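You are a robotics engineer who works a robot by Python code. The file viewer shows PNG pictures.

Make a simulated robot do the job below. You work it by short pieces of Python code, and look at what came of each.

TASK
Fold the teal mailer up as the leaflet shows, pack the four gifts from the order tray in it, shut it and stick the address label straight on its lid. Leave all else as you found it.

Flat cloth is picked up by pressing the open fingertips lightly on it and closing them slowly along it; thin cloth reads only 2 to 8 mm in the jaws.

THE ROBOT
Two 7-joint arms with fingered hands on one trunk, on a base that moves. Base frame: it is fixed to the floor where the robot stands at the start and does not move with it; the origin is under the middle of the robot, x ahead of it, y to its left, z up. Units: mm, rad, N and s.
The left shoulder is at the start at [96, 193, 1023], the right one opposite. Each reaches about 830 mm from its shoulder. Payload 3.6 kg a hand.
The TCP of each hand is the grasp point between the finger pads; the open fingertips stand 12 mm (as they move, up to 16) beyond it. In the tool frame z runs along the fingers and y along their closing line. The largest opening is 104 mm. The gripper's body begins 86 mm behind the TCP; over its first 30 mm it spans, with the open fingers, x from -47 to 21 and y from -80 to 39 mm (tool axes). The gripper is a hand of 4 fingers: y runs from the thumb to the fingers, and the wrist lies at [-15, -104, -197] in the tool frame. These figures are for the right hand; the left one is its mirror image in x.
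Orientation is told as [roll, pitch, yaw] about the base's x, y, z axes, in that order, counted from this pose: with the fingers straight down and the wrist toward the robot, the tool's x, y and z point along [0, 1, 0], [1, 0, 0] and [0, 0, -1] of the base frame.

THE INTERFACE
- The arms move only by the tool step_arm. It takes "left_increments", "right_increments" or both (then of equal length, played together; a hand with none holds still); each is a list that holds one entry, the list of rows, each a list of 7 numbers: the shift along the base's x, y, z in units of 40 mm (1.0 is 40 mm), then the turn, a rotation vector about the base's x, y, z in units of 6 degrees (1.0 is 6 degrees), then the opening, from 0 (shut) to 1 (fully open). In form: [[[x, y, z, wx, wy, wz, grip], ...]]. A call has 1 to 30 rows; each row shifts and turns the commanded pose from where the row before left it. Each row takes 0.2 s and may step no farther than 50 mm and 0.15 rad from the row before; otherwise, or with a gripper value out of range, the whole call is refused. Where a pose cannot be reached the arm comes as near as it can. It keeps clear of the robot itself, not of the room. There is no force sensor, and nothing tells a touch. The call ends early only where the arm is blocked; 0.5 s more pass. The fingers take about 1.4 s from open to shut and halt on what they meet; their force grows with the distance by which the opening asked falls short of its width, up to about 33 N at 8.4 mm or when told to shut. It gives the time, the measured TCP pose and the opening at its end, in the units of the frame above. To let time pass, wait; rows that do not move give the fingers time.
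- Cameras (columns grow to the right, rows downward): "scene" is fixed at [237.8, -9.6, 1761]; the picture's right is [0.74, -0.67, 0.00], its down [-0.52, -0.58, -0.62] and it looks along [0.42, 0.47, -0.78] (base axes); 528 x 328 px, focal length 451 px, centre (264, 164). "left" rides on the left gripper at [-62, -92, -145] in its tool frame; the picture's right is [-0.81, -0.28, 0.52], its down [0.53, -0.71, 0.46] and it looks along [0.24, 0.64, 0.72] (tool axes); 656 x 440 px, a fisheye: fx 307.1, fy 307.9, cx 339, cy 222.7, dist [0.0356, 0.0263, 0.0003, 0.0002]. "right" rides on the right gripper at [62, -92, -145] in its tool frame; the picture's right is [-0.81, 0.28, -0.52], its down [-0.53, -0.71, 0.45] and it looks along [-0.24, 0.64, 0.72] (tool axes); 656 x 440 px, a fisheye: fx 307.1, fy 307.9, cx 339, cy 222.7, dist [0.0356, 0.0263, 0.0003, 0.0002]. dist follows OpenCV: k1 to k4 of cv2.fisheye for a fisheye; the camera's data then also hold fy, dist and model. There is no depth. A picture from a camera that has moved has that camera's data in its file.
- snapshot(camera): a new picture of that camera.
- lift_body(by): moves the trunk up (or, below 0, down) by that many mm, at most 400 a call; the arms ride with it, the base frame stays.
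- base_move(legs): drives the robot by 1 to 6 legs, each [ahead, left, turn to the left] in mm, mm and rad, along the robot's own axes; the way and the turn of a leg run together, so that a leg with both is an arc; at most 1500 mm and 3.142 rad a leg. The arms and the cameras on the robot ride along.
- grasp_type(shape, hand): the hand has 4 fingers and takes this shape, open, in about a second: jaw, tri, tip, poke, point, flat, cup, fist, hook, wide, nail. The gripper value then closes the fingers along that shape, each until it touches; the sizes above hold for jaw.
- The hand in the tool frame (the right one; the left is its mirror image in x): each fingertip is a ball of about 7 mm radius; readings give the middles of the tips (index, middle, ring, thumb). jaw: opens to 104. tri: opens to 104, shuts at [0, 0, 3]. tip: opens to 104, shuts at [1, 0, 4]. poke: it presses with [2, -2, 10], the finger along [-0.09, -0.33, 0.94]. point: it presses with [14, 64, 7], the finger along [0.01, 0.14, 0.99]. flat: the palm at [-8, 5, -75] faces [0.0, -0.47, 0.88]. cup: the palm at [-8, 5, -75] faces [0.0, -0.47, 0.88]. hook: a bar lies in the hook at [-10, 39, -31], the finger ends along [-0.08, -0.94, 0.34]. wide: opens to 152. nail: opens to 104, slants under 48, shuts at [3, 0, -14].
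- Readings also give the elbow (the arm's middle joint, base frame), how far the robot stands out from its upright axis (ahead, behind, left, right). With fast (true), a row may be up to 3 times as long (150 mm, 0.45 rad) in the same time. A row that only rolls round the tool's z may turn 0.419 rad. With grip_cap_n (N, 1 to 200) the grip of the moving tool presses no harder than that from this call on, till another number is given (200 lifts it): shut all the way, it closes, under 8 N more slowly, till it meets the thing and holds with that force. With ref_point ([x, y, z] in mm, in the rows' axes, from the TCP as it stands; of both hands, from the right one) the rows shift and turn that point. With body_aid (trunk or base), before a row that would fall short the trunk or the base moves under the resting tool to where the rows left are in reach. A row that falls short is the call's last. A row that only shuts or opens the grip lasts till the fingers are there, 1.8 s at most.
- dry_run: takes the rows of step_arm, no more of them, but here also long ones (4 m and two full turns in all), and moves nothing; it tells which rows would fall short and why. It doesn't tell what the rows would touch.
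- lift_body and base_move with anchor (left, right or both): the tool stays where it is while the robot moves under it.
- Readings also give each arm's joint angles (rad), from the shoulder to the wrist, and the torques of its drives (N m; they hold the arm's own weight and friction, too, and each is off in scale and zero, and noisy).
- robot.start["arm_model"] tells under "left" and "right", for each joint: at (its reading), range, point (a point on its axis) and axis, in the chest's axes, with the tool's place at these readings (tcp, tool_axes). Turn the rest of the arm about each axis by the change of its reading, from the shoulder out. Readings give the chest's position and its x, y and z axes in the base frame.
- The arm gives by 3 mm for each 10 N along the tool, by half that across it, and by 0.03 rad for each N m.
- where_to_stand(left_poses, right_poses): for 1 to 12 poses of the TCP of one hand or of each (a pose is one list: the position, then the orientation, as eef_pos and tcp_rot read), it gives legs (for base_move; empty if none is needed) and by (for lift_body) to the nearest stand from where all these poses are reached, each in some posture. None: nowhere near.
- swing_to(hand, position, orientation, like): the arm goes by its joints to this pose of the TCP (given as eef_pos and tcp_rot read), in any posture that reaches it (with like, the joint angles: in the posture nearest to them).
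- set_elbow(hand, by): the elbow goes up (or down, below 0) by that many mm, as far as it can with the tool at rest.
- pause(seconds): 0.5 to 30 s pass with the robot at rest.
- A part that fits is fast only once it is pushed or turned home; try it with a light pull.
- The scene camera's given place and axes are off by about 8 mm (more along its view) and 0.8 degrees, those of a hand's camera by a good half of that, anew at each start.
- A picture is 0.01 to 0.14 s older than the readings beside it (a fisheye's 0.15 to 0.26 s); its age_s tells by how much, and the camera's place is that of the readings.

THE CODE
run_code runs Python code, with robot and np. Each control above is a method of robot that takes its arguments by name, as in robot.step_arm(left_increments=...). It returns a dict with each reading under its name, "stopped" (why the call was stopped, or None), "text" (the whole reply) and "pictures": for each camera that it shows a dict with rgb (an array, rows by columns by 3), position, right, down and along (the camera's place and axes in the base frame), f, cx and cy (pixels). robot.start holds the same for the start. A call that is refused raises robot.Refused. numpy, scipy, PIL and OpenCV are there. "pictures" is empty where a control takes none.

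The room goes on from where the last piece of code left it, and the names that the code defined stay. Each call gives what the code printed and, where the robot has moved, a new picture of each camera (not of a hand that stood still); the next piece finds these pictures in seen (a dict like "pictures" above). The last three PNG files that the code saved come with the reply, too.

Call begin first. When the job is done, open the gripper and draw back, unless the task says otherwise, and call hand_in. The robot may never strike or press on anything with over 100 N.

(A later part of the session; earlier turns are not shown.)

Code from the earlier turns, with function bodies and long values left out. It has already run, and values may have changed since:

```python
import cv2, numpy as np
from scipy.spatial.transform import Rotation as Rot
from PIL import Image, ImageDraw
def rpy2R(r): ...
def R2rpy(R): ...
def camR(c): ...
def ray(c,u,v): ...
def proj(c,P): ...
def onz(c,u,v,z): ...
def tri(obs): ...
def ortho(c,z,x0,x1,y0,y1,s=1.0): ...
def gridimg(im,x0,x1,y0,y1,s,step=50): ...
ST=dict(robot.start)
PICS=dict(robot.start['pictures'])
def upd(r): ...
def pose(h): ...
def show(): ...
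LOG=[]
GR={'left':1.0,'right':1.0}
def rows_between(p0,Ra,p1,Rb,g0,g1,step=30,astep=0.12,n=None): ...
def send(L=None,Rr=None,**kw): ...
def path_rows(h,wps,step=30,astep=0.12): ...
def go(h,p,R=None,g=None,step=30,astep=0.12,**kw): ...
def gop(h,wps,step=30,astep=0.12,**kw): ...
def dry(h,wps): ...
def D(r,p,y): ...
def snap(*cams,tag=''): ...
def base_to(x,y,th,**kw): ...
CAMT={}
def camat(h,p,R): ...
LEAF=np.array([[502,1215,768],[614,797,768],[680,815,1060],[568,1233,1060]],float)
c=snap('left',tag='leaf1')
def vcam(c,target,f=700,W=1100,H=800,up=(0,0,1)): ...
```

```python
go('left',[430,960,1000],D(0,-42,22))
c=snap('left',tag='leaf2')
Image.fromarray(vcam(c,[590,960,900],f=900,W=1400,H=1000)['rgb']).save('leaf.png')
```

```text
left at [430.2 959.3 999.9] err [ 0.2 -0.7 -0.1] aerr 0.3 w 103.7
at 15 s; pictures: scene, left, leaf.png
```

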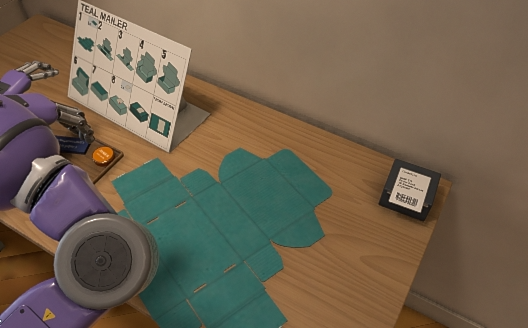

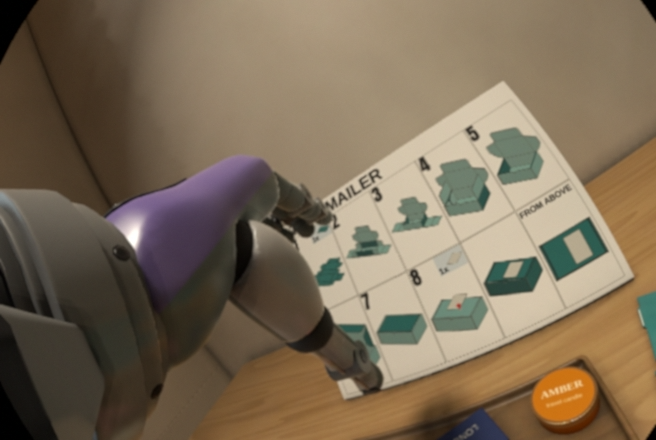

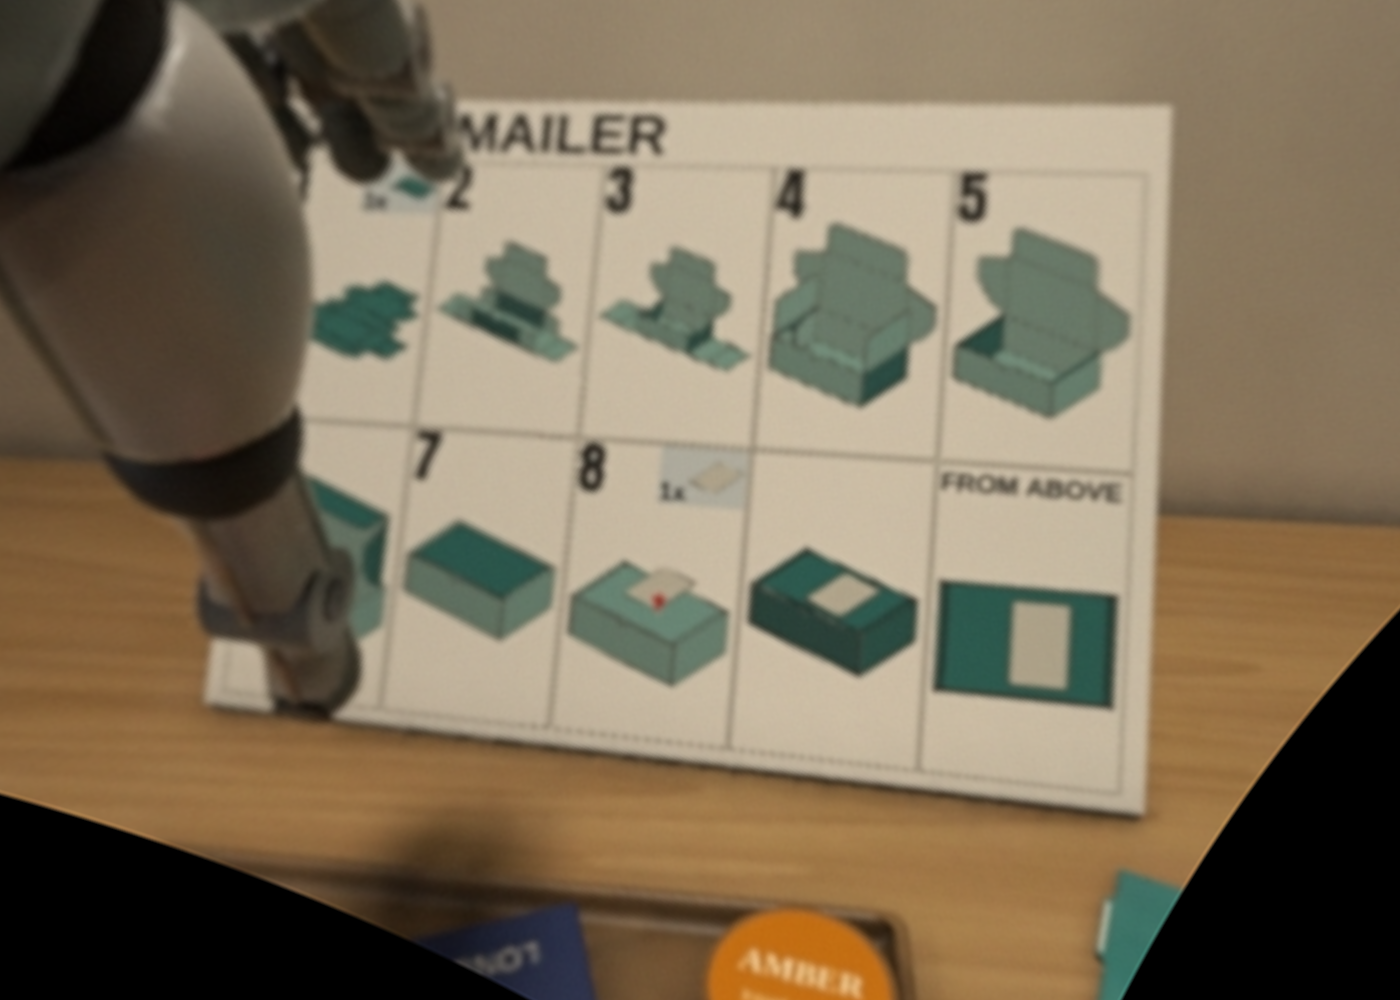

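```python
def aim(h,p,target,uv,Rnom):
    R=Rnom.copy()
    for i in range(8):
        c=camat(h,p,R); d=ray(c,*uv); t=np.asarray(target,float)-c['position']; t/=np.linalg.norm(t)
        ax=np.cross(d,t); sn=np.linalg.norm(ax)
        if sn<1e-6: break
        R=Rot.from_rotvec(ax/sn*np.arctan2(sn,d@t)).as_matrix()@R
    return R
go('right',[330,150,1120],D(0,0,0))
go('left',[330,900,1100],D(0,-10,20))
views=[([380,760,1000],[480,520,768],(480,270),D(0,0,10)),
       ([400,640,900],[450,480,768],(480,270),D(0,0,0)),
       ([560,680,900],[680,520,768],(470,250),D(0,0,0)),
       ([470,800,930],[480,680,768],(470,250),D(0,0,30))]
for p,t,uv,Rn in views:
    R=aim('left',p,t,uv,Rn); print(np.degrees(R2rpy(R)), dry('left',[(p,R)])[:120])
```

```text
right at [ 329.2  150.5 1121.2] err [-0.8  0.5  1.2] aerr 0.4 w 103.8
left at [ 334.   900.3 1101.4] err [4.  0.3 1.4] aerr 0.4 w 103.8
[-29.3  -4.   -0.1] every row is in reach
left fingertips at the last pose, as now bent (base frame): [[436.0, 754.0, 1003.0], [438.0, 768.0
[-23.6 -12.7  -5.7] every row is in reach
left fingertips at the last pose, as now bent (base frame): [[454.0, 628.0, 911.0], [458.0, 643.0,
[-19.  -22.   -3.7] every row is in reach
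left fingertips at the last pose, as now bent (base frame): [[612.0, 670.0, 919.0], [616.0, 686.0,
[-10.5  30.9  21.1] every row is in reach
left fingertips at the last pose, as now bent (base frame): [[516.0, 812.0, 897.0], [509.0, 827.0,
at 20 s; pictures: scene, right, left
```

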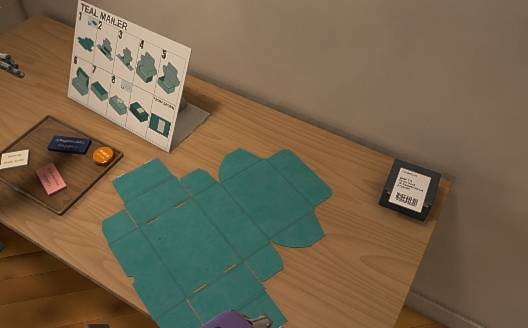

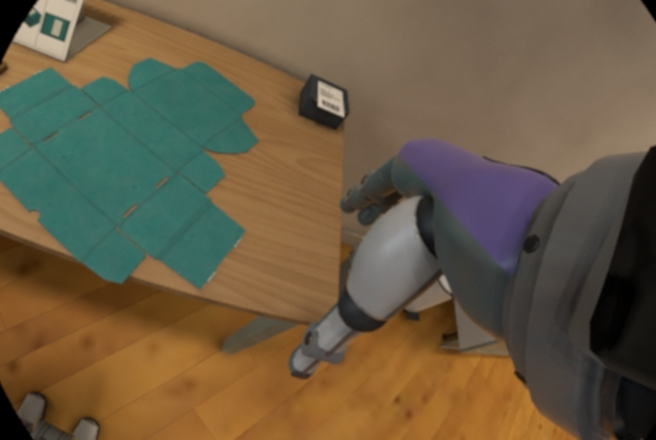

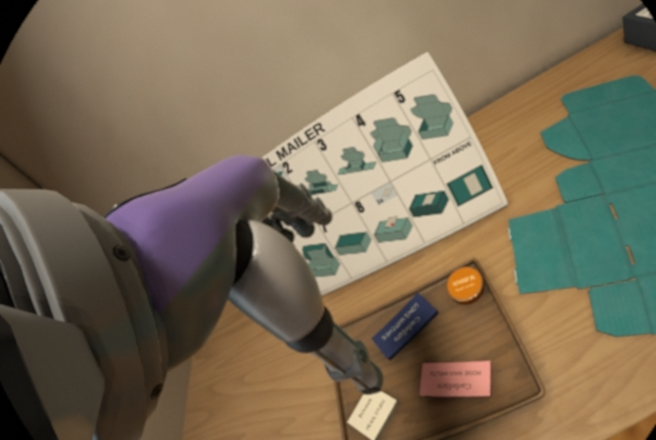

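```python
snap('left','right','scene',tag='cal0')
ims=[]
for i,(p,t,uv,Rn) in enumerate(views[:3]):
    R=aim('left',p,t,uv,Rn); go('left',p,R); robot.pause(seconds=0.5); c=snap('left',tag=f'calL{i}'); ims.append(c['rgb'])
go('left',[400,720,1000],D(0,0,35)); robot.pause(seconds=0.5); ims.append(snap('left',tag='calL3')['rgb'])
Image.fromarray(np.vstack([np.hstack(ims[:2]),np.hstack(ims[2:])])).save('m.png')
```

```text
left at [ 380.   758.7 1000.2] err [ 0.  -1.3  0.2] aerr 0.3 w 103.8
left at [398.2 641.4 897.8] err [-1.8  1.4 -2.2] aerr 0.3 w 103.8
left at [554.5 678.3 899.9] err [-5.5 -1.7 -0.1] aerr 0.7 w 103.8
left at [ 399.5  719.9 1000.7] err [-0.5 -0.1  0.7] aerr 0.1 w 103.8
at 29 s; pictures: scene, left, m.png
```

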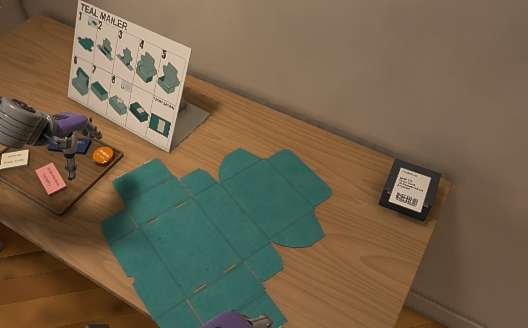

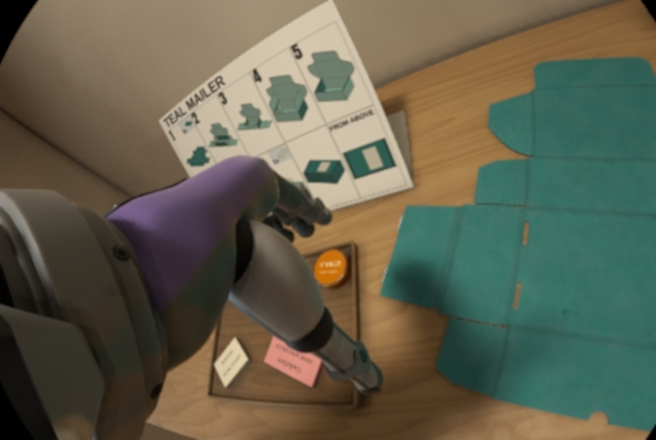

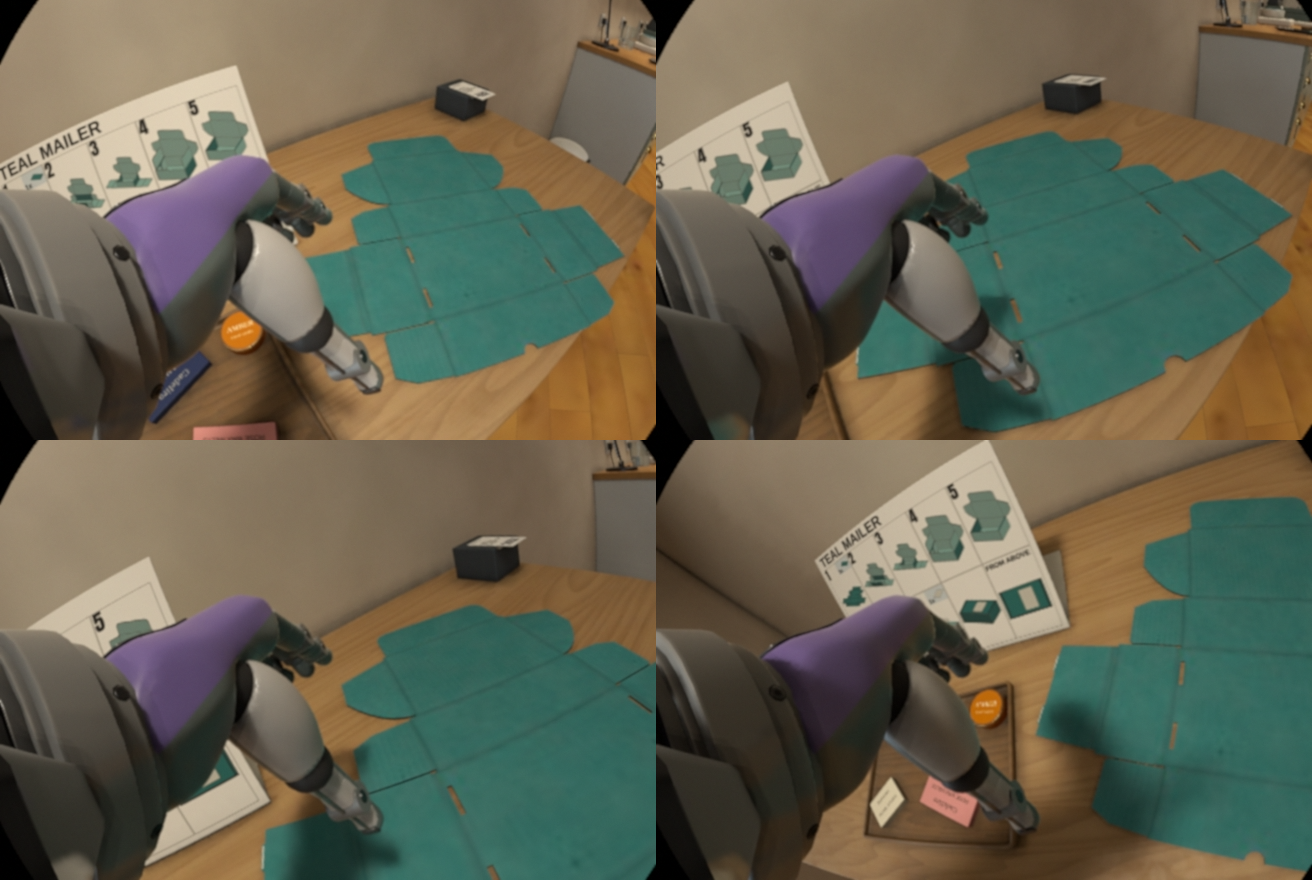

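```python
go('left',[330,850,1050],D(0,0,20))
viewsR=[([380,250,1000],[480,520,768],(170,250),D(0,0,-10)),
       ([400,350,900],[450,500,768],(170,250),D(0,0,0)),
       ([540,320,920],[680,480,768],(170,220),D(0,0,0)),
       ([400,300,1000],None,None,D(0,0,-35)),
       ([420,420,930],None,None,D(0,10,-10))]
ims=[]
for i,(p,t,uv,Rn) in enumerate(viewsR):
    R=aim('right',p,t,uv,Rn) if t is not None else Rn
    tx=dry('right',[(p,R)]); print(np.degrees(R2rpy(R)),tx[:150])
    if 'every row' not in tx: continue
    go('right',p,R); robot.pause(seconds=0.5); c=snap('right',tag=f'calR{i}'); ims.append(c['rgb'])
while len(ims)<6: ims.append(np.zeros_like(ims[0]))
Image.fromarray(np.vstack([np.hstack(ims[:2]),np.hstack(ims[2:4]),np.hstack(ims[4:6])])).save('m.png')
```

```text
left at [ 328.2  848.  1053.3] err [-1.8 -2.   3.3] aerr 0.3 w 103.8
[24.5 -2.2 -1.2] every row is in reach
right fingertips at the last pose, as now bent (base frame): [[438.0, 256.0, 1001.0], [439.0, 240.0, 993.0], [439.0, 223.0, 990.
right at [380.3 250.7 998.4] err [ 0.3  0.7 -1.6] aerr 0.4 w 103.8
[ 10.8 -11.5   0.9] every row is in reach
right fingertips at the last pose, as now bent (base frame): [[457.0, 357.0, 911.0], [459.0, 340.0, 907.0], [459.0, 323.0, 908.0
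right at [399.8 350.6 901.1] err [-0.2  0.6  1.1] aerr 0.2 w 103.8
[  5.7 -19.7  -3.5] every row is in reach
right fingertips at the last pose, as now bent (base frame): [[595.0, 322.0, 937.0], [596.0, 305.0, 935.0], [595.0, 288.0, 937.0
right at [541.1 317.8 920.2] err [ 1.1 -2.2  0.2] aerr 0.5 w 103.8
[  0.   0. -35.] every row is in reach
right fingertips at the last pose, as now bent (base frame): [[449.0, 273.0, 997.0], [441.0, 259.0, 996.0], [431.0, 245.0, 1000.
right at [ 400.7  300.4 1000.9] err [0.7 0.4 0.9] aerr 0.4 w 103.8
[ -0.  10. -10.] every row is in reach
right fingertips at the last pose, as now bent (base frame): [[475.0, 417.0, 916.0], [472.0, 400.0, 915.0], [470.0, 383.0, 919.0
right at [418.1 419.7 928.8] err [-1.9 -0.3 -1.2] aerr 0.4 w 103.8
at 41 s; pictures: scene, right, left, m.png
```

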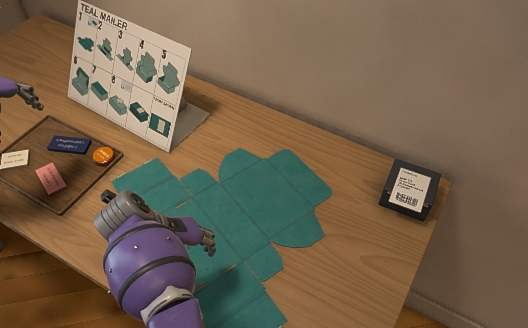

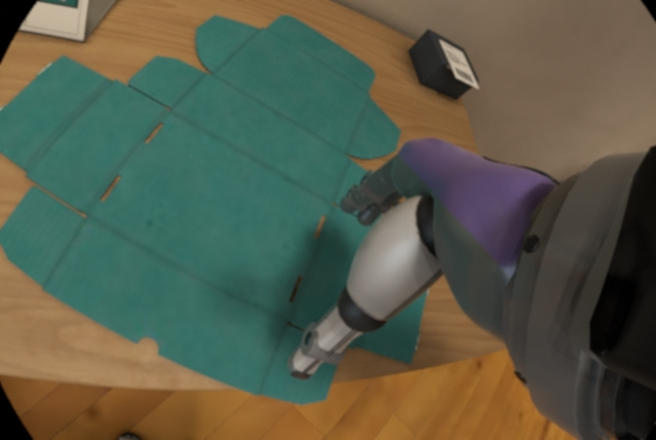

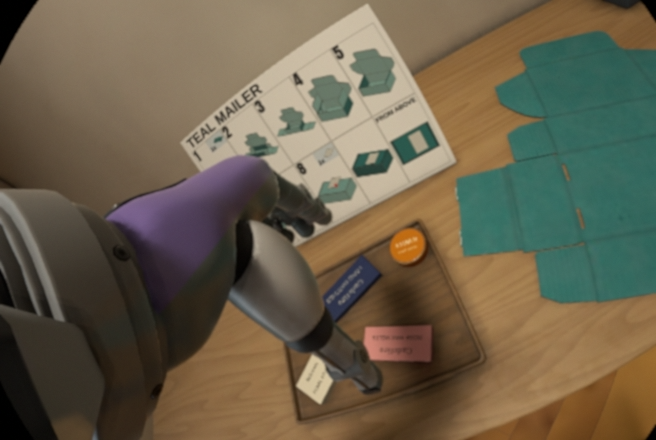

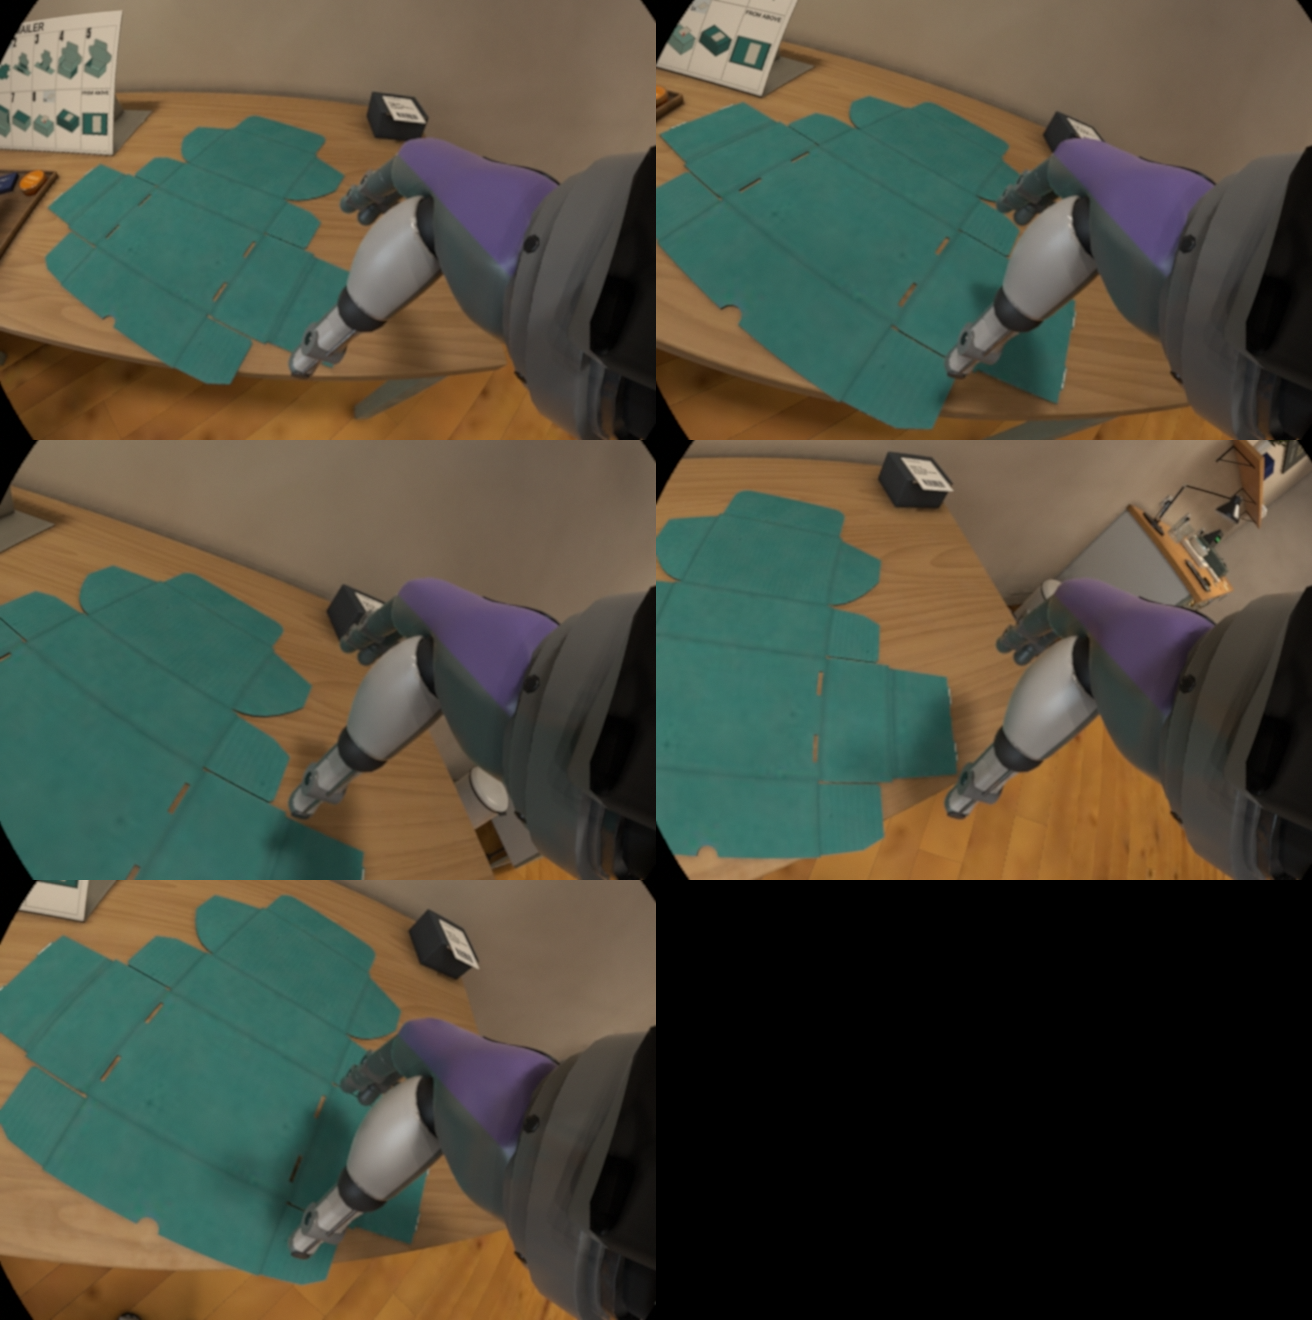

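```python
from scipy.optimize import least_squares
HM={'left':np.array([[0,180],[100,200],[240,145],[290,165],[340,205],[335,250],[335,310],[392,370],[392,402],[320,400],[230,320],[180,400],[170,440],[0,440]]),
    'right':np.array([[656,140],[560,175],[410,130],[330,195],[335,290],[280,360],[285,388],[350,378],[440,290],[500,350],[520,420],[656,440]])}
def validmask(cam,c):
    m=np.full(c['rgb'].shape[:2],255,np.uint8)
    if cam!='scene':
        cv2.fillPoly(m,[HM[cam].astype(np.int32)],0)
        U,V=np.meshgrid(np.arange(656),np.arange(440)); m[np.hypot(U-339,V-222.7)>355]=0
    m[:2]=0;m[-2:]=0;m[:,:2]=0;m[:,-2:]=0
    return m
EX=(250,950,150,880); Z0=766
frames=[]
for tag,pics,st in LOG:
    for cam,c in pics.items():
        if cam=='scene' and tag!='l1': continue
        if tag in('leaf1','leaf2','lift'): continue
        o=ortho(c,Z0,*EX).astype(np.float32)
        cm=dict(c); cm['rgb']=validmask(cam,c); m=ortho(cm,Z0,*EX)>250
        t=(o[...,1]-o[...,0])/(o.sum(-1)+30)
        frames.append(dict(tag=tag,cam=cam,c=c,t=t,m=m,o=o,st=st))
print([(f['tag'],f['cam']) for f in frames])
ref=[f for f in frames if f['tag']=='calR0'][0]
ref2=[f for f in frames if f['tag']=='calL0'][0]
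a=gridimg(ortho(ref['c'],Z0,*EX,1.4),*EX,1.4); a.save('a.png')
a=gridimg(ortho(ref2['c'],Z0,*EX,1.4),*EX,1.4); a.save('b.png')
```

```text
[('start', 'right'), ('start', 'left'), ('l1', 'left'), ('l1', 'scene'), ('b1', 'left'), ('b1', 'right'), ('cal0', 'left'), ('cal0', 'right'), ('calL0', 'left'), ('calL1', 'left'), ('calL2', 'left'), ('calL3', 'left'), ('calR0', 'right'), ('calR1', 'right'), ('calR2', 'right'), ('calR3', 'right'), ('calR4', 'right')]
at 41 s; pictures: a.png, b.png
```

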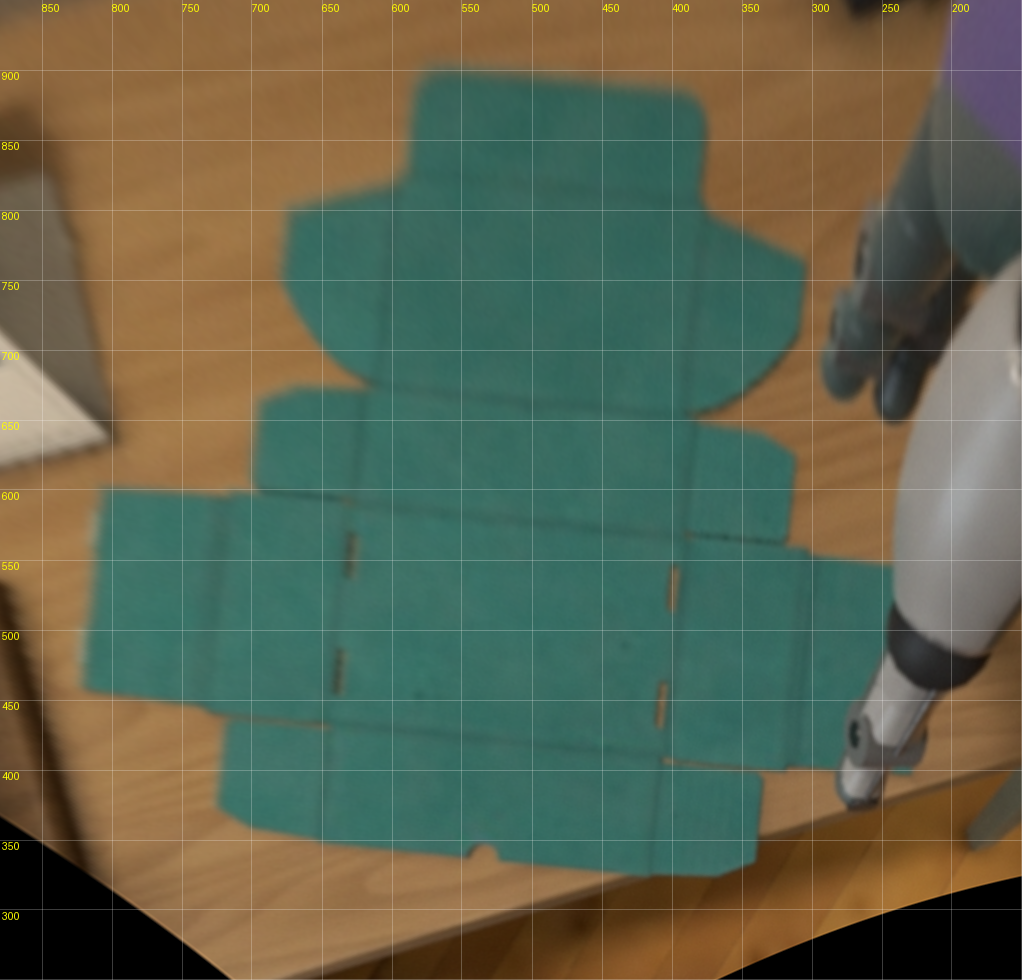

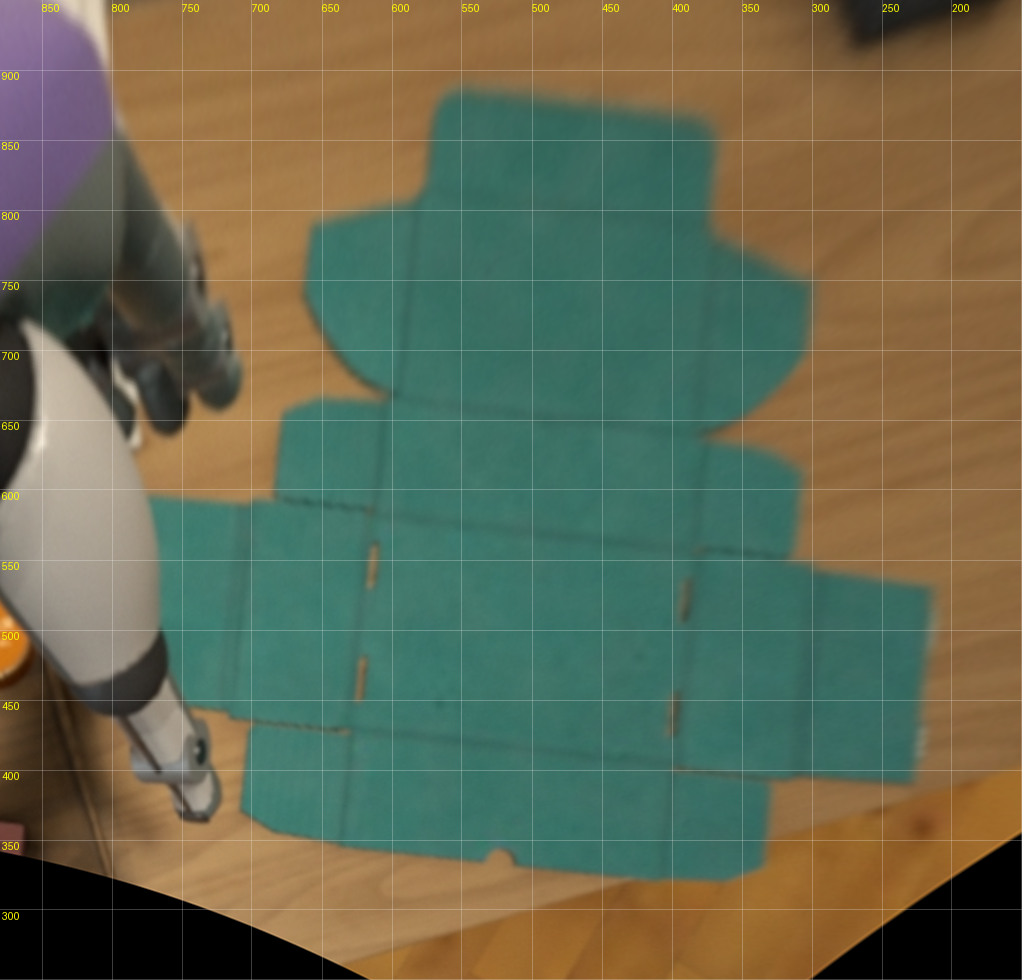

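```python
# landmarks in ref (calR0) ortho coords (x,y)
LM=[(900,575),(880,382),(820,590),(803,675),(765,305),(800,378),(668,690),(622,315),(602,805),(458,820),(553,630),(470,638),(528,398),(446,407),(342,533),(368,720),(333,345),(398,338),(560,315),(597,697),(440,725),(672,625),(650,372)]
LM2=[(530,213),(392,227)]
def px(x,y): return int(round(EX[3]-y)),int(round(EX[1]-x))
obs=[]
def match(rf,pt,li,w=20,sr=42):
    u,v=px(*pt); T=rf['t'][v-w:v+w+1,u-w:u+w+1]
    for fi,f in enumerate(frames):
        u0,v0=max(u-w-sr,0),max(v-w-sr,0)
        I=f['t'][v0:v+w+sr+1,u0:u+w+sr+1]
        res=cv2.matchTemplate(I,T,cv2.TM_CCOEFF_NORMED)
        _,mx,_,(a,b)=cv2.minMaxLoc(res)
        if mx<0.8 or a in(0,res.shape[1]-1) or b in (0,res.shape[0]-1): continue
        da=0.5*(res[b,a-1]-res[b,a+1])/(res[b,a-1]-2*mx+res[b,a+1]); db=0.5*(res[b-1,a]-res[b+1,a])/(res[b-1,a]-2*mx+res[b+1,a])
        uu,vv=u0+a+w,v0+b+w
        if not f['m'][vv-w:vv+w+1,uu-w:uu+w+1].all(): continue
        P=np.array([EX[1]-(vv+db),EX[3]-(uu+da),Z0]); obs.append((fi,li,proj(f['c'],P),P))
for i,pt in enumerate(LM): match(ref,pt,i)
for i,pt in enumerate(LM2): match(ref2,pt,len(LM)+i)
print(len(obs))
NL=len(LM)+len(LM2)
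def corr(c,x):
    c=dict(c); M=camR(c); c['position']=c['position']+M@x[:3]; M=M@Rot.from_rotvec(x[3:6]/1000).as_matrix()
    c['right'],c['down'],c['along']=M[:,0],M[:,1],M[:,2]; return c
ci={'left':0,'right':6,'scene':12}
def resid(x,full=False):
    cs=[corr(f['c'],x[ci[f['cam']]:ci[f['cam']]+6]) for f in frames]
    z=x[18]; L=x[19:].reshape(-1,2); out=[]
    for fi,li,uv,P in obs: out.append(proj(cs[fi],[L[li,0],L[li,1],z])-uv)
    out=np.array(out)
    if full: return out
    pri=np.concatenate([x[0:3]/4,x[3:6]/7,x[6:9]/4,x[9:12]/7,x[12:15]/10,x[15:18]/14])*0.7
    return np.concatenate([out.ravel(),pri])
x0=np.concatenate([np.zeros(18),[Z0],np.array(LM+LM2,float).ravel()])
sol=least_squares(resid,x0,loss='soft_l1',f_scale=0.7)
x=sol.x; print(x[:19]); rr=resid(x,True)
for fi,f in enumerate(frames):
    e=np.array([rr[k] for k,o in enumerate(obs) if o[0]==fi])
    if len(e): print(f['tag'],f['cam'],len(e),'med',np.median(np.linalg.norm(e,axis=1)).round(2),'mean',np.median(e,0).round(2))
```

```text
240
[ -2.7  -1.1  -7.9   3.9  11.1  -5.   -0.4   7.   -9.7   4.    6.7   3.3   3.6   2.7   9.8   8.2  20.   15.2 779.3]
start right 15 med 0.45 mean [ 0.1 -0.3]
start left 15 med 0.17 mean [0.1 0. ]
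l1 left 11 med 5.46 mean [4.7 2.3]
l1 scene 18 med 0.16 mean [-0. -0.]
b1 right 14 med 0.39 mean [ 0.3 -0.1]
cal0 left 13 med 0.23 mean [-0.  -0.1]
cal0 right 22 med 0.6 mean [-0.5 -0.2]
calL0 left 20 med 0.73 mean [-0.1 -0.7]
calL1 left 14 med 0.34 mean [0.  0.1]
calL2 left 10 med 0.55 mean [-0.3  0.4]
calL3 left 12 med 1.23 mean [-1.1 -0.3]
calR0 right 21 med 0.6 mean [0.5 0.1]
calR1 right 16 med 0.62 mean [-0.6 -0.1]
calR2 right 11 med 0.47 mean [0.3 0.1]
calR3 right 13 med 1.02 mean [0.9 0.4]
calR4 right 15 med 0.61 mean [-0.5  0.3]
at 41 s; pictures: none, as the robot has not moved
```

```python
pre=[f['tag'] in('start','l1') and f['cam']!='scene' for f in frames]
NF=len(frames)
def wshift(c,d,th,cen=(0,0,0)):
    c=dict(c); Rz=Rot.from_rotvec([0,0,th]).as_matrix()
    c['position']=Rz@(c['position']-cen)+cen+np.array([d[0],d[1],0])
    for k in('right','down','along'): c[k]=Rz@c[k]
    return c
ofi=np.array([o[0] for o in obs]); oli=np.array([o[1] for o in obs]); ouv=np.array([o[2] for o in obs])
def resid2(x,full=False,sp=0.5,sa=2.0,sb=15):
    z=x[18]; L=x[22:22+2*NL].reshape(-1,2); F=x[22+2*NL:].reshape(-1,6); out=np.zeros((len(obs),2))
    for fi,f in enumerate(frames):
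        c=corr(f['c'],x[ci[f['cam']]:ci[f['cam']]+6]+(F[fi] if f['cam']!='scene' else 0))
        if pre[fi]: c=wshift(c,x[19:21],x[21]/1000)
        k=ofi==fi
        if k.any(): out[k]=proj(c,np.c_[L[oli[k]],np.full(k.sum(),z)])-ouv[k]
    if full: return out
    pri=np.concatenate([x[0:3]/4,x[3:6]/7,x[6:9]/4,x[9:12]/7,x[12:15]/10,x[15:18]/14,x[19:22]/sb,(F/[sp,sp,sp,sa,sa,sa]).ravel()])*0.3
    o=out.ravel(); o=np.sign(o)*np.sqrt(2*0.25*(np.sqrt(1+o**2/0.25)-1))
    return np.concatenate([o,pri])
x0=np.concatenate([np.zeros(18),[Z0],np.zeros(3),np.array(LM+LM2,float).ravel(),np.zeros(6*NF)])
sol=least_squares(resid2,x0); x=sol.x; print(x[:22],sol.cost); rr=resid2(x,True); F=x[22+2*NL:].reshape(-1,6)
for fi,f in enumerate(frames):
    e=rr[ofi==fi]
    if len(e): print(f['tag'],f['cam'],len(e),'med',np.median(np.linalg.norm(e,axis=1)).round(2),F[fi])
J=sol.jac; print('sd',np.sqrt(np.diag(np.linalg.inv(J.T@J)))[:22]*0.3)
```

```text
[  0.3  -1.   -7.4   5.    9.   -2.5   0.6   7.   -8.1   2.8   4.9   4.    5.2   9.8  12.6  13.2  19.2  16.8 779.1  -0.9   0.8  -4.7] 13.787078428392585
start right 15 med 0.23 [-0.6 -0.8  0.2  2.1 -3.2 -2.3]
start left 15 med 0.14 [-0.1  0.2 -0.2 -3.3 -2.6 -4.7]
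l1 left 11 med 0.5 [-0.   0.5 -0.9  2.  10.3 11.1]
l1 scene 18 med 0.13 [ 0.  0.  0.  0. -0. -0.]
b1 right 14 med 0.14 [ 0.2 -0.   0.1 -0.1  2.1  0.7]
cal0 left 13 med 0.12 [ 0.1 -0.2 -0.1  1.2  0.3 -1.6]
cal0 right 22 med 0.15 [-0.1 -0.  -0.3 -0.5 -1.5  1.4]
calL0 left 20 med 0.18 [-0.2  0.1 -0.6  1.4 -1.1 -3. ]
calL1 left 14 med 0.19 [ 0.3 -0.2  0.5 -0.5 -1.2 -1.1]
calL2 left 10 med 0.17 [-0.1  0.1  0.2 -1.  -1.5 -0.7]
calL3 left 12 med 0.16 [ 0.1 -0.5  1.   0.8 -3.5 -0.3]
calR0 right 21 med 0.16 [ 0.4  0.1  0.3 -0.5  1.4  0.7]
calR1 right 16 med 0.13 [-0.2  0.1 -0.6 -0.1 -0.4 -0. ]
calR2 right 11 med 0.09 [-0.1  0.1  0.3 -1.6  0.5  0.6]
calR3 right 13 med 0.08 [ 1.   0.4 -0.6  0.1  1.5 -0.3]
calR4 right 15 med 0.15 [-0.7  0.3  0.4  0.8 -0.1 -0.4]
sd [0.7 0.9 0.7 1.2 1.4 1.3 0.7 0.8 0.7 1.1 1.2 1.3 3.3 3.5 1.7 3.  2.9 1.7 0.9 0.8 0.8 1.3]
at 41 s; pictures: none, as the robot has not moved
```

```python
CAL={'left':x[0:6].copy(),'right':x[6:12].copy(),'scene':x[12:18].copy()}
def tips(h,st=None):
    st=st or ST
    p=np.array(st[h+'_eef_pos']); R=rpy2R(st[h+'_tcp_rot'])
    return p+np.array(st[h+'_fingertips'])@R.T
out=[]
for tag,h,box in(('calL3','left',(250,170,410,410)),('calR4','right',(270,170,430,410))):
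    f=[f for f in frames if f['tag']==tag][0]; T=tips(h,f['st'])
    I=Image.fromarray(f['c']['rgb']).crop(box).resize((160*4,240*4),Image.BICUBIC); d=ImageDraw.Draw(I)
    for c,col in((f['c'],'red'),(corr(f['c'],CAL[h]),'lime')):
        for t in T:
            u,v=(proj(c,t)+0.5-box[:2])*4; r=7/np.linalg.norm(t-c['position'])*307*4
            d.ellipse([u-r,v-r,u+r,v+r],outline=col)
    out.append(np.array(I))
Image.fromarray(np.hstack(out)).save('a.png')
```

```text
at 41 s; pictures: a.png
```

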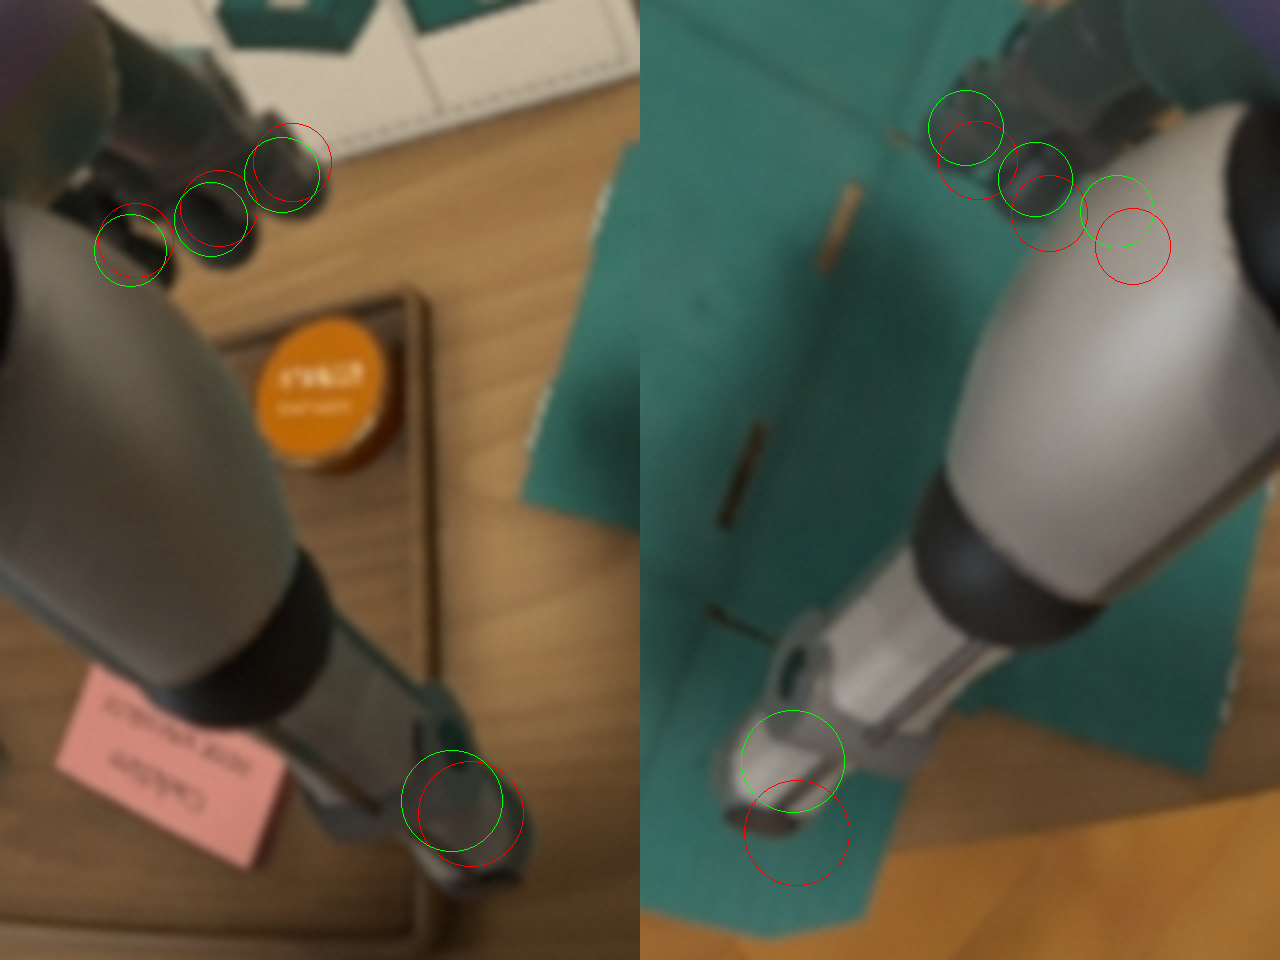

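```python
def snap(*cams,tag=''):
    out={};raw={}
    for cam in cams:
        r=robot.snapshot(camera=cam); raw[cam]=r['pictures'][cam]; out[cam]=corr(raw[cam],CAL[cam]); PICS[cam]=out[cam]
    LOG.append((tag,raw,dict(ST)))
    return out[cams[0]] if len(cams)==1 else [out[c] for c in cams]
snap('left','right','scene')
for h in ('left','right'):
    p,R=pose(h); c=PICS[h]
    CAMT[h]=(R.T@(c['position']-p),R.T@camR(c))
go('right',[400,400,930],D(0,0,0))
p=[470,720,930]
R=aim('left',p,[390,400,1000],(480,220),D(-30,-30,-30)); print(np.degrees(R2rpy(R)),camat('left',p,R)['position']); print(dry('left',[(p,R)]))
```

```text
right at [399.6 399.5 929.4] err [-0.4 -0.5 -0.6] aerr 0.2 w 103.8
[-56.7 -46.2 -34.6] [386.2 887.7 955.2]
left hand would fall short: row 1 (row 1: joint 1, 2 at its end (1 is at the shoulder); short by 50.0 mm and 0.384 rad; the last pose is in reach with the trunk moved by -250.0 mm; with body_aid the robot looks for a place from which the rows are in reach)
left fingertips at the last pose, as now bent (base frame): [[498.0, 695.0, 971.0], [512.0, 696.0, 962.0], [527.0, 701.0, 955.0], [437.0, 743.0, 884.0]]
at 42 s; pictures: scene, right
```

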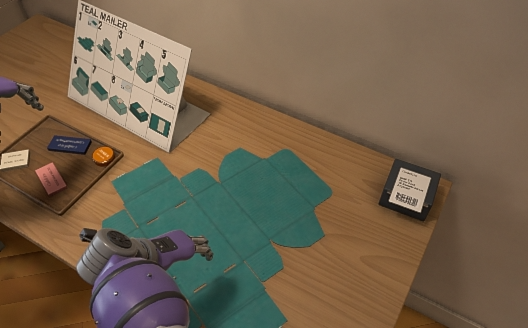

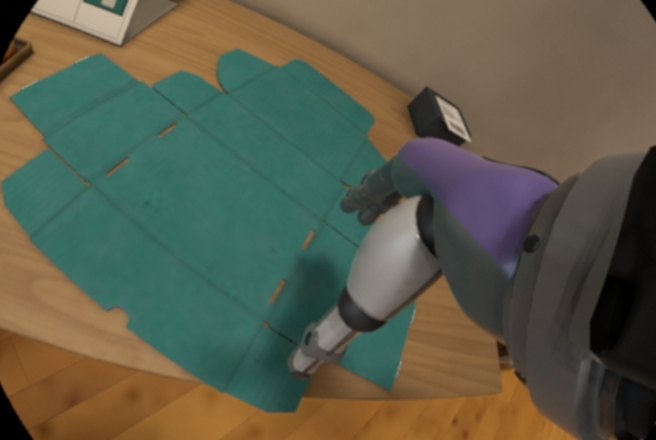

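```python
AM=robot.start['arm_model']
def fk_chest(h,q):
    m=AM[h]; R=np.eye(3); t=np.zeros(3); pts=[];axs=[]
    for i in range(7):
        a=np.array(m['axis'][i]); a/=np.linalg.norm(a); pt=np.array(m['point'][i])
        pts.append(R@pt+t); axs.append(R@a)
        K=np.array([[0,-a[2],a[1]],[a[2],0,-a[0]],[-a[1],a[0],0]]); d=q[i]-m['at'][i]
        Ri=np.eye(3)+np.sin(d)*K+(1-np.cos(d))*K@K
        t=R@(pt-Ri@pt)+t; R=R@Ri
    return R@np.array(m['tcp'])+t, R@np.array(m['tool_axes']).T, np.array(pts), np.array(axs)
def chest(st=None):
    st=st or ST
    return np.array(st['chest position']),np.array(st['chest axes']).T
def fk(h,q,ch=None):
    cp,cR=ch or chest(); p,R,pts,axs=fk_chest(h,q)
    return cp+cR@p,cR@R,cp+pts@cR.T,axs@cR.T
def ik(h,p,R,q0=None,ch=None,it=60):
    q=np.array(q0 if q0 is not None else ST[h+'_joint angles'],float); lim=np.array(AM[h]['range']); lo,hi=lim[:,0]+0.02,lim[:,1]-0.02
    q=np.clip(q,lo,hi)
    for k in range(it):
        pp,RR,pts,axs=fk(h,q,ch)
        e=np.r_[(np.asarray(p)-pp)/200,Rot.from_matrix(R@RR.T).as_rotvec()]
        if np.linalg.norm(e)<2e-3: break
        J=np.vstack([np.cross(axs,pp-pts).T/200,axs.T])
        free=np.ones(7,bool)
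        for _ in range(3):
            Jf=J*free; dq=Jf.T@np.linalg.solve(Jf@Jf.T+0.003*np.eye(6),e)
            bad=((q<=lo+1e-6)&(dq<0))|((q>=hi-1e-6)&(dq>0))
            if not bad.any(): break
            free&=~bad
        dq*=min(1,0.4/max(np.abs(dq).max(),1e-9)); q=np.clip(q+dq,lo,hi)
    return q,np.linalg.norm(e[:3])*200,np.degrees(np.linalg.norm(e[3:]))
for h in('left','right'):
    p,R,pts,_=fk(h,ST[h+'_joint angles']); print(h,p-pose(h)[0],np.degrees(Rot.from_matrix(R@pose(h)[1].T).as_rotvec()),pts[3],ST[h+'_elbow'],pts[5])
p=[400,640,960]
for Rn in (D(0,0,-40),D(-10,-10,-50)):
    R=aim('left',p,[400,400,980],(520,200),Rn); print(np.degrees(R2rpy(R)),camat('left',p,R)['position'],ik('left',p,R))
p=[350,680,900]
R=aim('left',p,[400,400,980],(520,200),D(0,0,-40)); print(np.degrees(R2rpy(R)),camat('left',p,R)['position'],ik('left',p,R))
```

```text
left [ 0.4  0.8 -0.9] [ 0.   0.1 -0.2] [ -31.1  954.6 1291.6] [-29.0, 955.0, 1291.5] [ 225.3  826.6 1250. ]
right [-1.3  0.6  0. ] [ 0.   0.1 -0. ] [ 241.1  104.5 1173.9] [244.8, 104.8, 1175.0] [ 293.5  385.3 1126.5]
[-33.5 -48.4 -17.1] [233.3 722.2 995. ] (array([-1.1,  2.1,  0.7,  2. , -1.3, -0.7,  3. ]), np.float64(16.79203225493304), np.float64(11.853907714536385))
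[-33.2 -49.2 -17.3] [232.7 722.  992.7] (array([-1.1,  2.1,  0.7,  2. , -1.4, -0.8,  3. ]), np.float64(16.789551174700353), np.float64(11.80657756830445))
[-50.4 -58.6   2.5] [173.3 747.3 894. ] (array([ 0.4,  0.8, -0.5,  1.5,  0.2,  0.8,  1. ]), np.float64(0.002313708917533835), np.float64(0.0007262008385418681))
at 42 s; pictures: none, as the robot has not moved
```

```python
print(dry('left',[([350,680,930],R)]))
go('left',[380,680,930],R)
c=snap('left')
Image.fromarray(vcam(c,[380,400,1010],f=900,W=900,H=900)['rgb']).save('a.png'); show()
```

```text
every row is in reach
left fingertips at the last pose, as now bent (base frame): [[379.0, 677.0, 978.0], [390.0, 687.0, 972.0], [399.0, 701.0, 967.0], [321.0, 679.0, 876.0]]
left at [381.3 681.9 926.5] err [ 1.3  1.9 -3.5] aerr 0.5 w 103.8
left [381.3 681.9 926.5] [-50.1, -59.0, 2.0] w 103.8 jaw q [0.45, 0.8, -0.45, 1.54, 0.05, 0.71, 1.13] el [-47.2, 867.3, 998.6]
right [400.  400.  929.6] [-0.1, -0.1, -0.1] w 103.8 jaw q [1.78, 0.74, -1.68, 2.1, 0.68, -1.42, 1.58] el [242.6, 103.5, 1170.0]
base [-97.0, 450.7, 0.107] chest [-58.2, 456.9, 1229.9] trunk [-453.0, 83.0] t 45.2
at 45 s; pictures: scene, left, a.png
```

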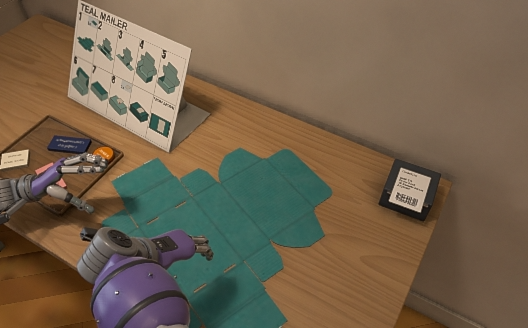

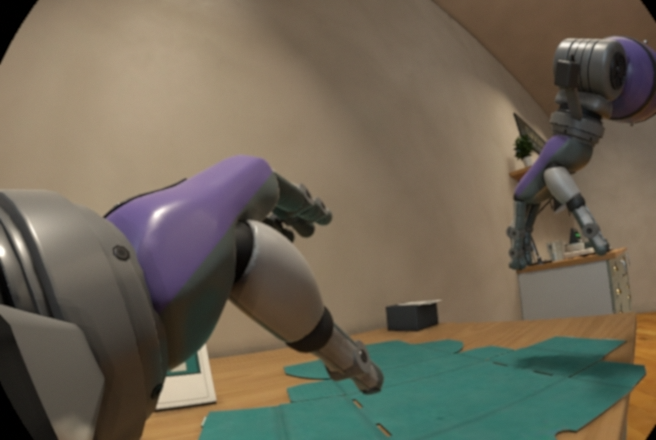

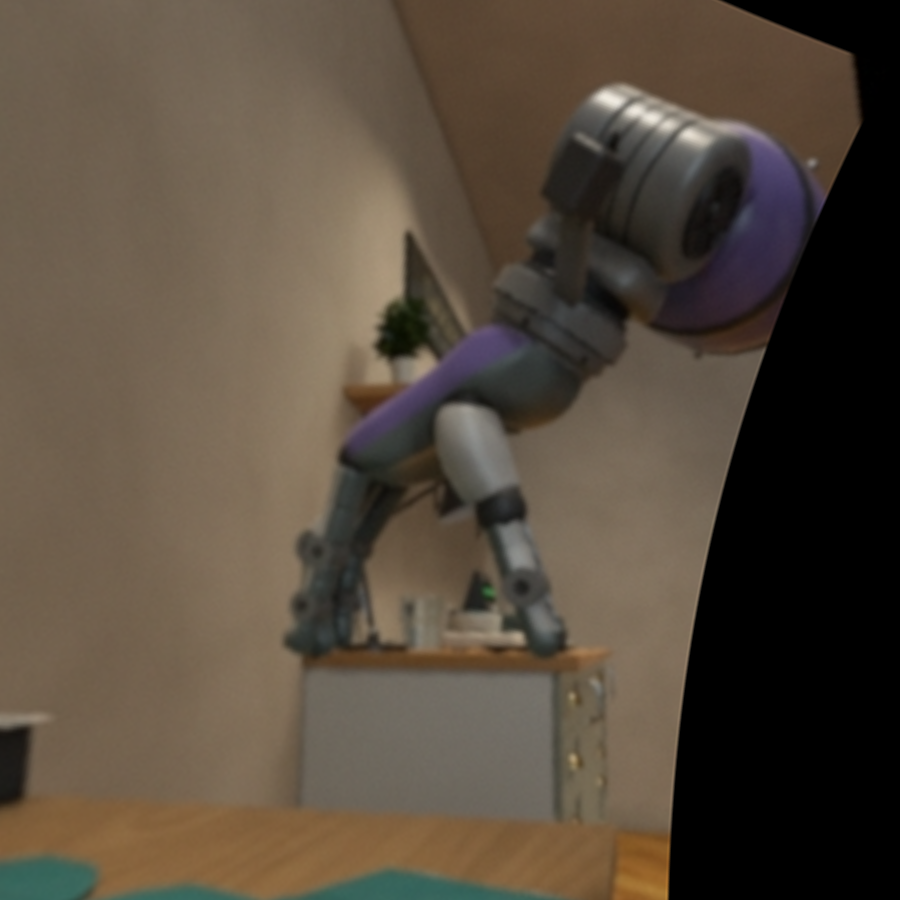

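```python
go('right',[370,520,900],D(0,0,32))
def grip(h,g,**kw):
    rows=[[0,0,0,0,0,0,g]]
    return send(rows if h=='left' else None,rows if h=='right' else None,**kw)
def shape(h,sname):
    r=upd(robot.grasp_type(shape=sname,hand=h)); GR[h]=1.0; return r
def sideview(c,h,sc=2.0):
    p,R=pose(h)
    ys=np.arange(130,-130,-1/sc); zs=np.arange(-170,30,1/sc)
    Zz,Y=np.meshgrid(zs,ys,indexing='ij'); P=p+Y[...,None]*R[:,1]+Zz[...,None]*R[:,2]
    uv=proj(c,P).astype(np.float32); I=Image.fromarray(cv2.remap(c['rgb'],uv[...,0],uv[...,1],cv2.INTER_CUBIC)); d=ImageDraw.Draw(I,'RGBA')
    for y in range(-100,101,50): d.line([((130-y)*sc,0),((130-y)*sc,I.height)],fill=(255,255,0,70))
    for z in range(-150,1,50): d.line([(0,(z+170)*sc),(I.width,(z+170)*sc)],fill=(255,255,0,70))
    return I
SH={}
tiles=[]
def rec(name,g):
    c=snap('left'); I=sideview(c,'right',1.6); ImageDraw.Draw(I).text((5,5),f'{name} {g}',fill='white'); tiles.append(np.array(I))
    SH[(name,g)]=np.array(ST['right_fingertips']); print(name,g,ST['right_width'],ST['right_fingertips'])
for name,gs in (('jaw',(1,0.5,0)),('nail',(0.45,0.2,0)),('poke',(1,)),('point',(1,)),('flat',(1,)),('hook',(1,0)),('wide',(1,))):
    if name!='jaw': shape('right',name)
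    for g in gs:
        if g!=1: grip('right',g); upd(robot.pause(seconds=0.5))
        rec(name,g)
Image.fromarray(np.vstack([np.hstack(tiles[i:i+3]) for i in range(0,12,3)])).save('m.png')
```

```text
right at [369.9 520.7 899.7] err [-0.1  0.7 -0.3] aerr 0.4 w 103.8
jaw 1 103.8 [[6.2, 58.6, 2.9], [-10.9, 58.9, 4.1], [-27.3, 59.8, -0.2], [-0.8, -59.1, 1.9]]
jaw 0.5 50.7 [[6.2, 32.6, 4.4], [-10.9, 33.1, 3.8], [-27.1, 34.9, -0.2], [0.3, -32.4, 1.7]]
jaw 0 0.0 [[7.3, 6.8, 4.9], [-9.3, 0.8, 3.0], [-27.4, 2.6, -0.4], [1.2, 3.5, 0.9]]
nail 0.45 47.3 [[0.9, 30.0, -13.9], [-8.6, -4.2, -47.3], [-25.2, -7.5, -56.7], [0.7, -31.2, -13.5]]
nail 0.2 19.9 [[2.6, 16.0, -13.8], [-8.6, -4.2, -47.3], [-24.0, -6.5, -54.8], [2.0, -17.6, -14.7]]
nail 0 0.0 [[4.3, 3.8, -13.8], [-8.7, -4.0, -52.0], [-24.8, -6.9, -60.1], [2.5, -6.6, -15.3]]
poke 1 0.0 [[3.4, 2.0, 2.0], [-8.7, -2.9, -44.1], [-25.3, -6.5, -52.1], [8.7, 0.4, -39.4]]
point 1 0.0 [[12.8, 59.7, 1.8], [-9.4, -7.4, -55.1], [-25.4, -10.4, -60.5], [17.7, 31.5, -27.1]]
flat 1 0.0 [[11.5, 93.7, -21.0], [-10.7, 99.1, -13.1], [-31.6, 88.4, -16.0], [41.9, 56.3, -47.1]]
hook 1 39.7 [[8.1, 35.7, -14.9], [-10.3, 41.1, -7.1], [-28.3, 36.3, -14.0], [48.1, 50.2, -42.0]]
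hook 0 0.1 [[7.1, 2.4, -58.8], [-9.6, 2.3, -58.2], [-26.7, -0.7, -61.3], [38.7, 53.4, -44.5]]
wide 1 126.6 [[8.2, 78.6, -12.0], [-11.2, 74.4, -9.9], [-27.0, 77.9, -12.4], [5.9, -77.5, -10.3]]
at 67 s; pictures: scene, right, m.png
```

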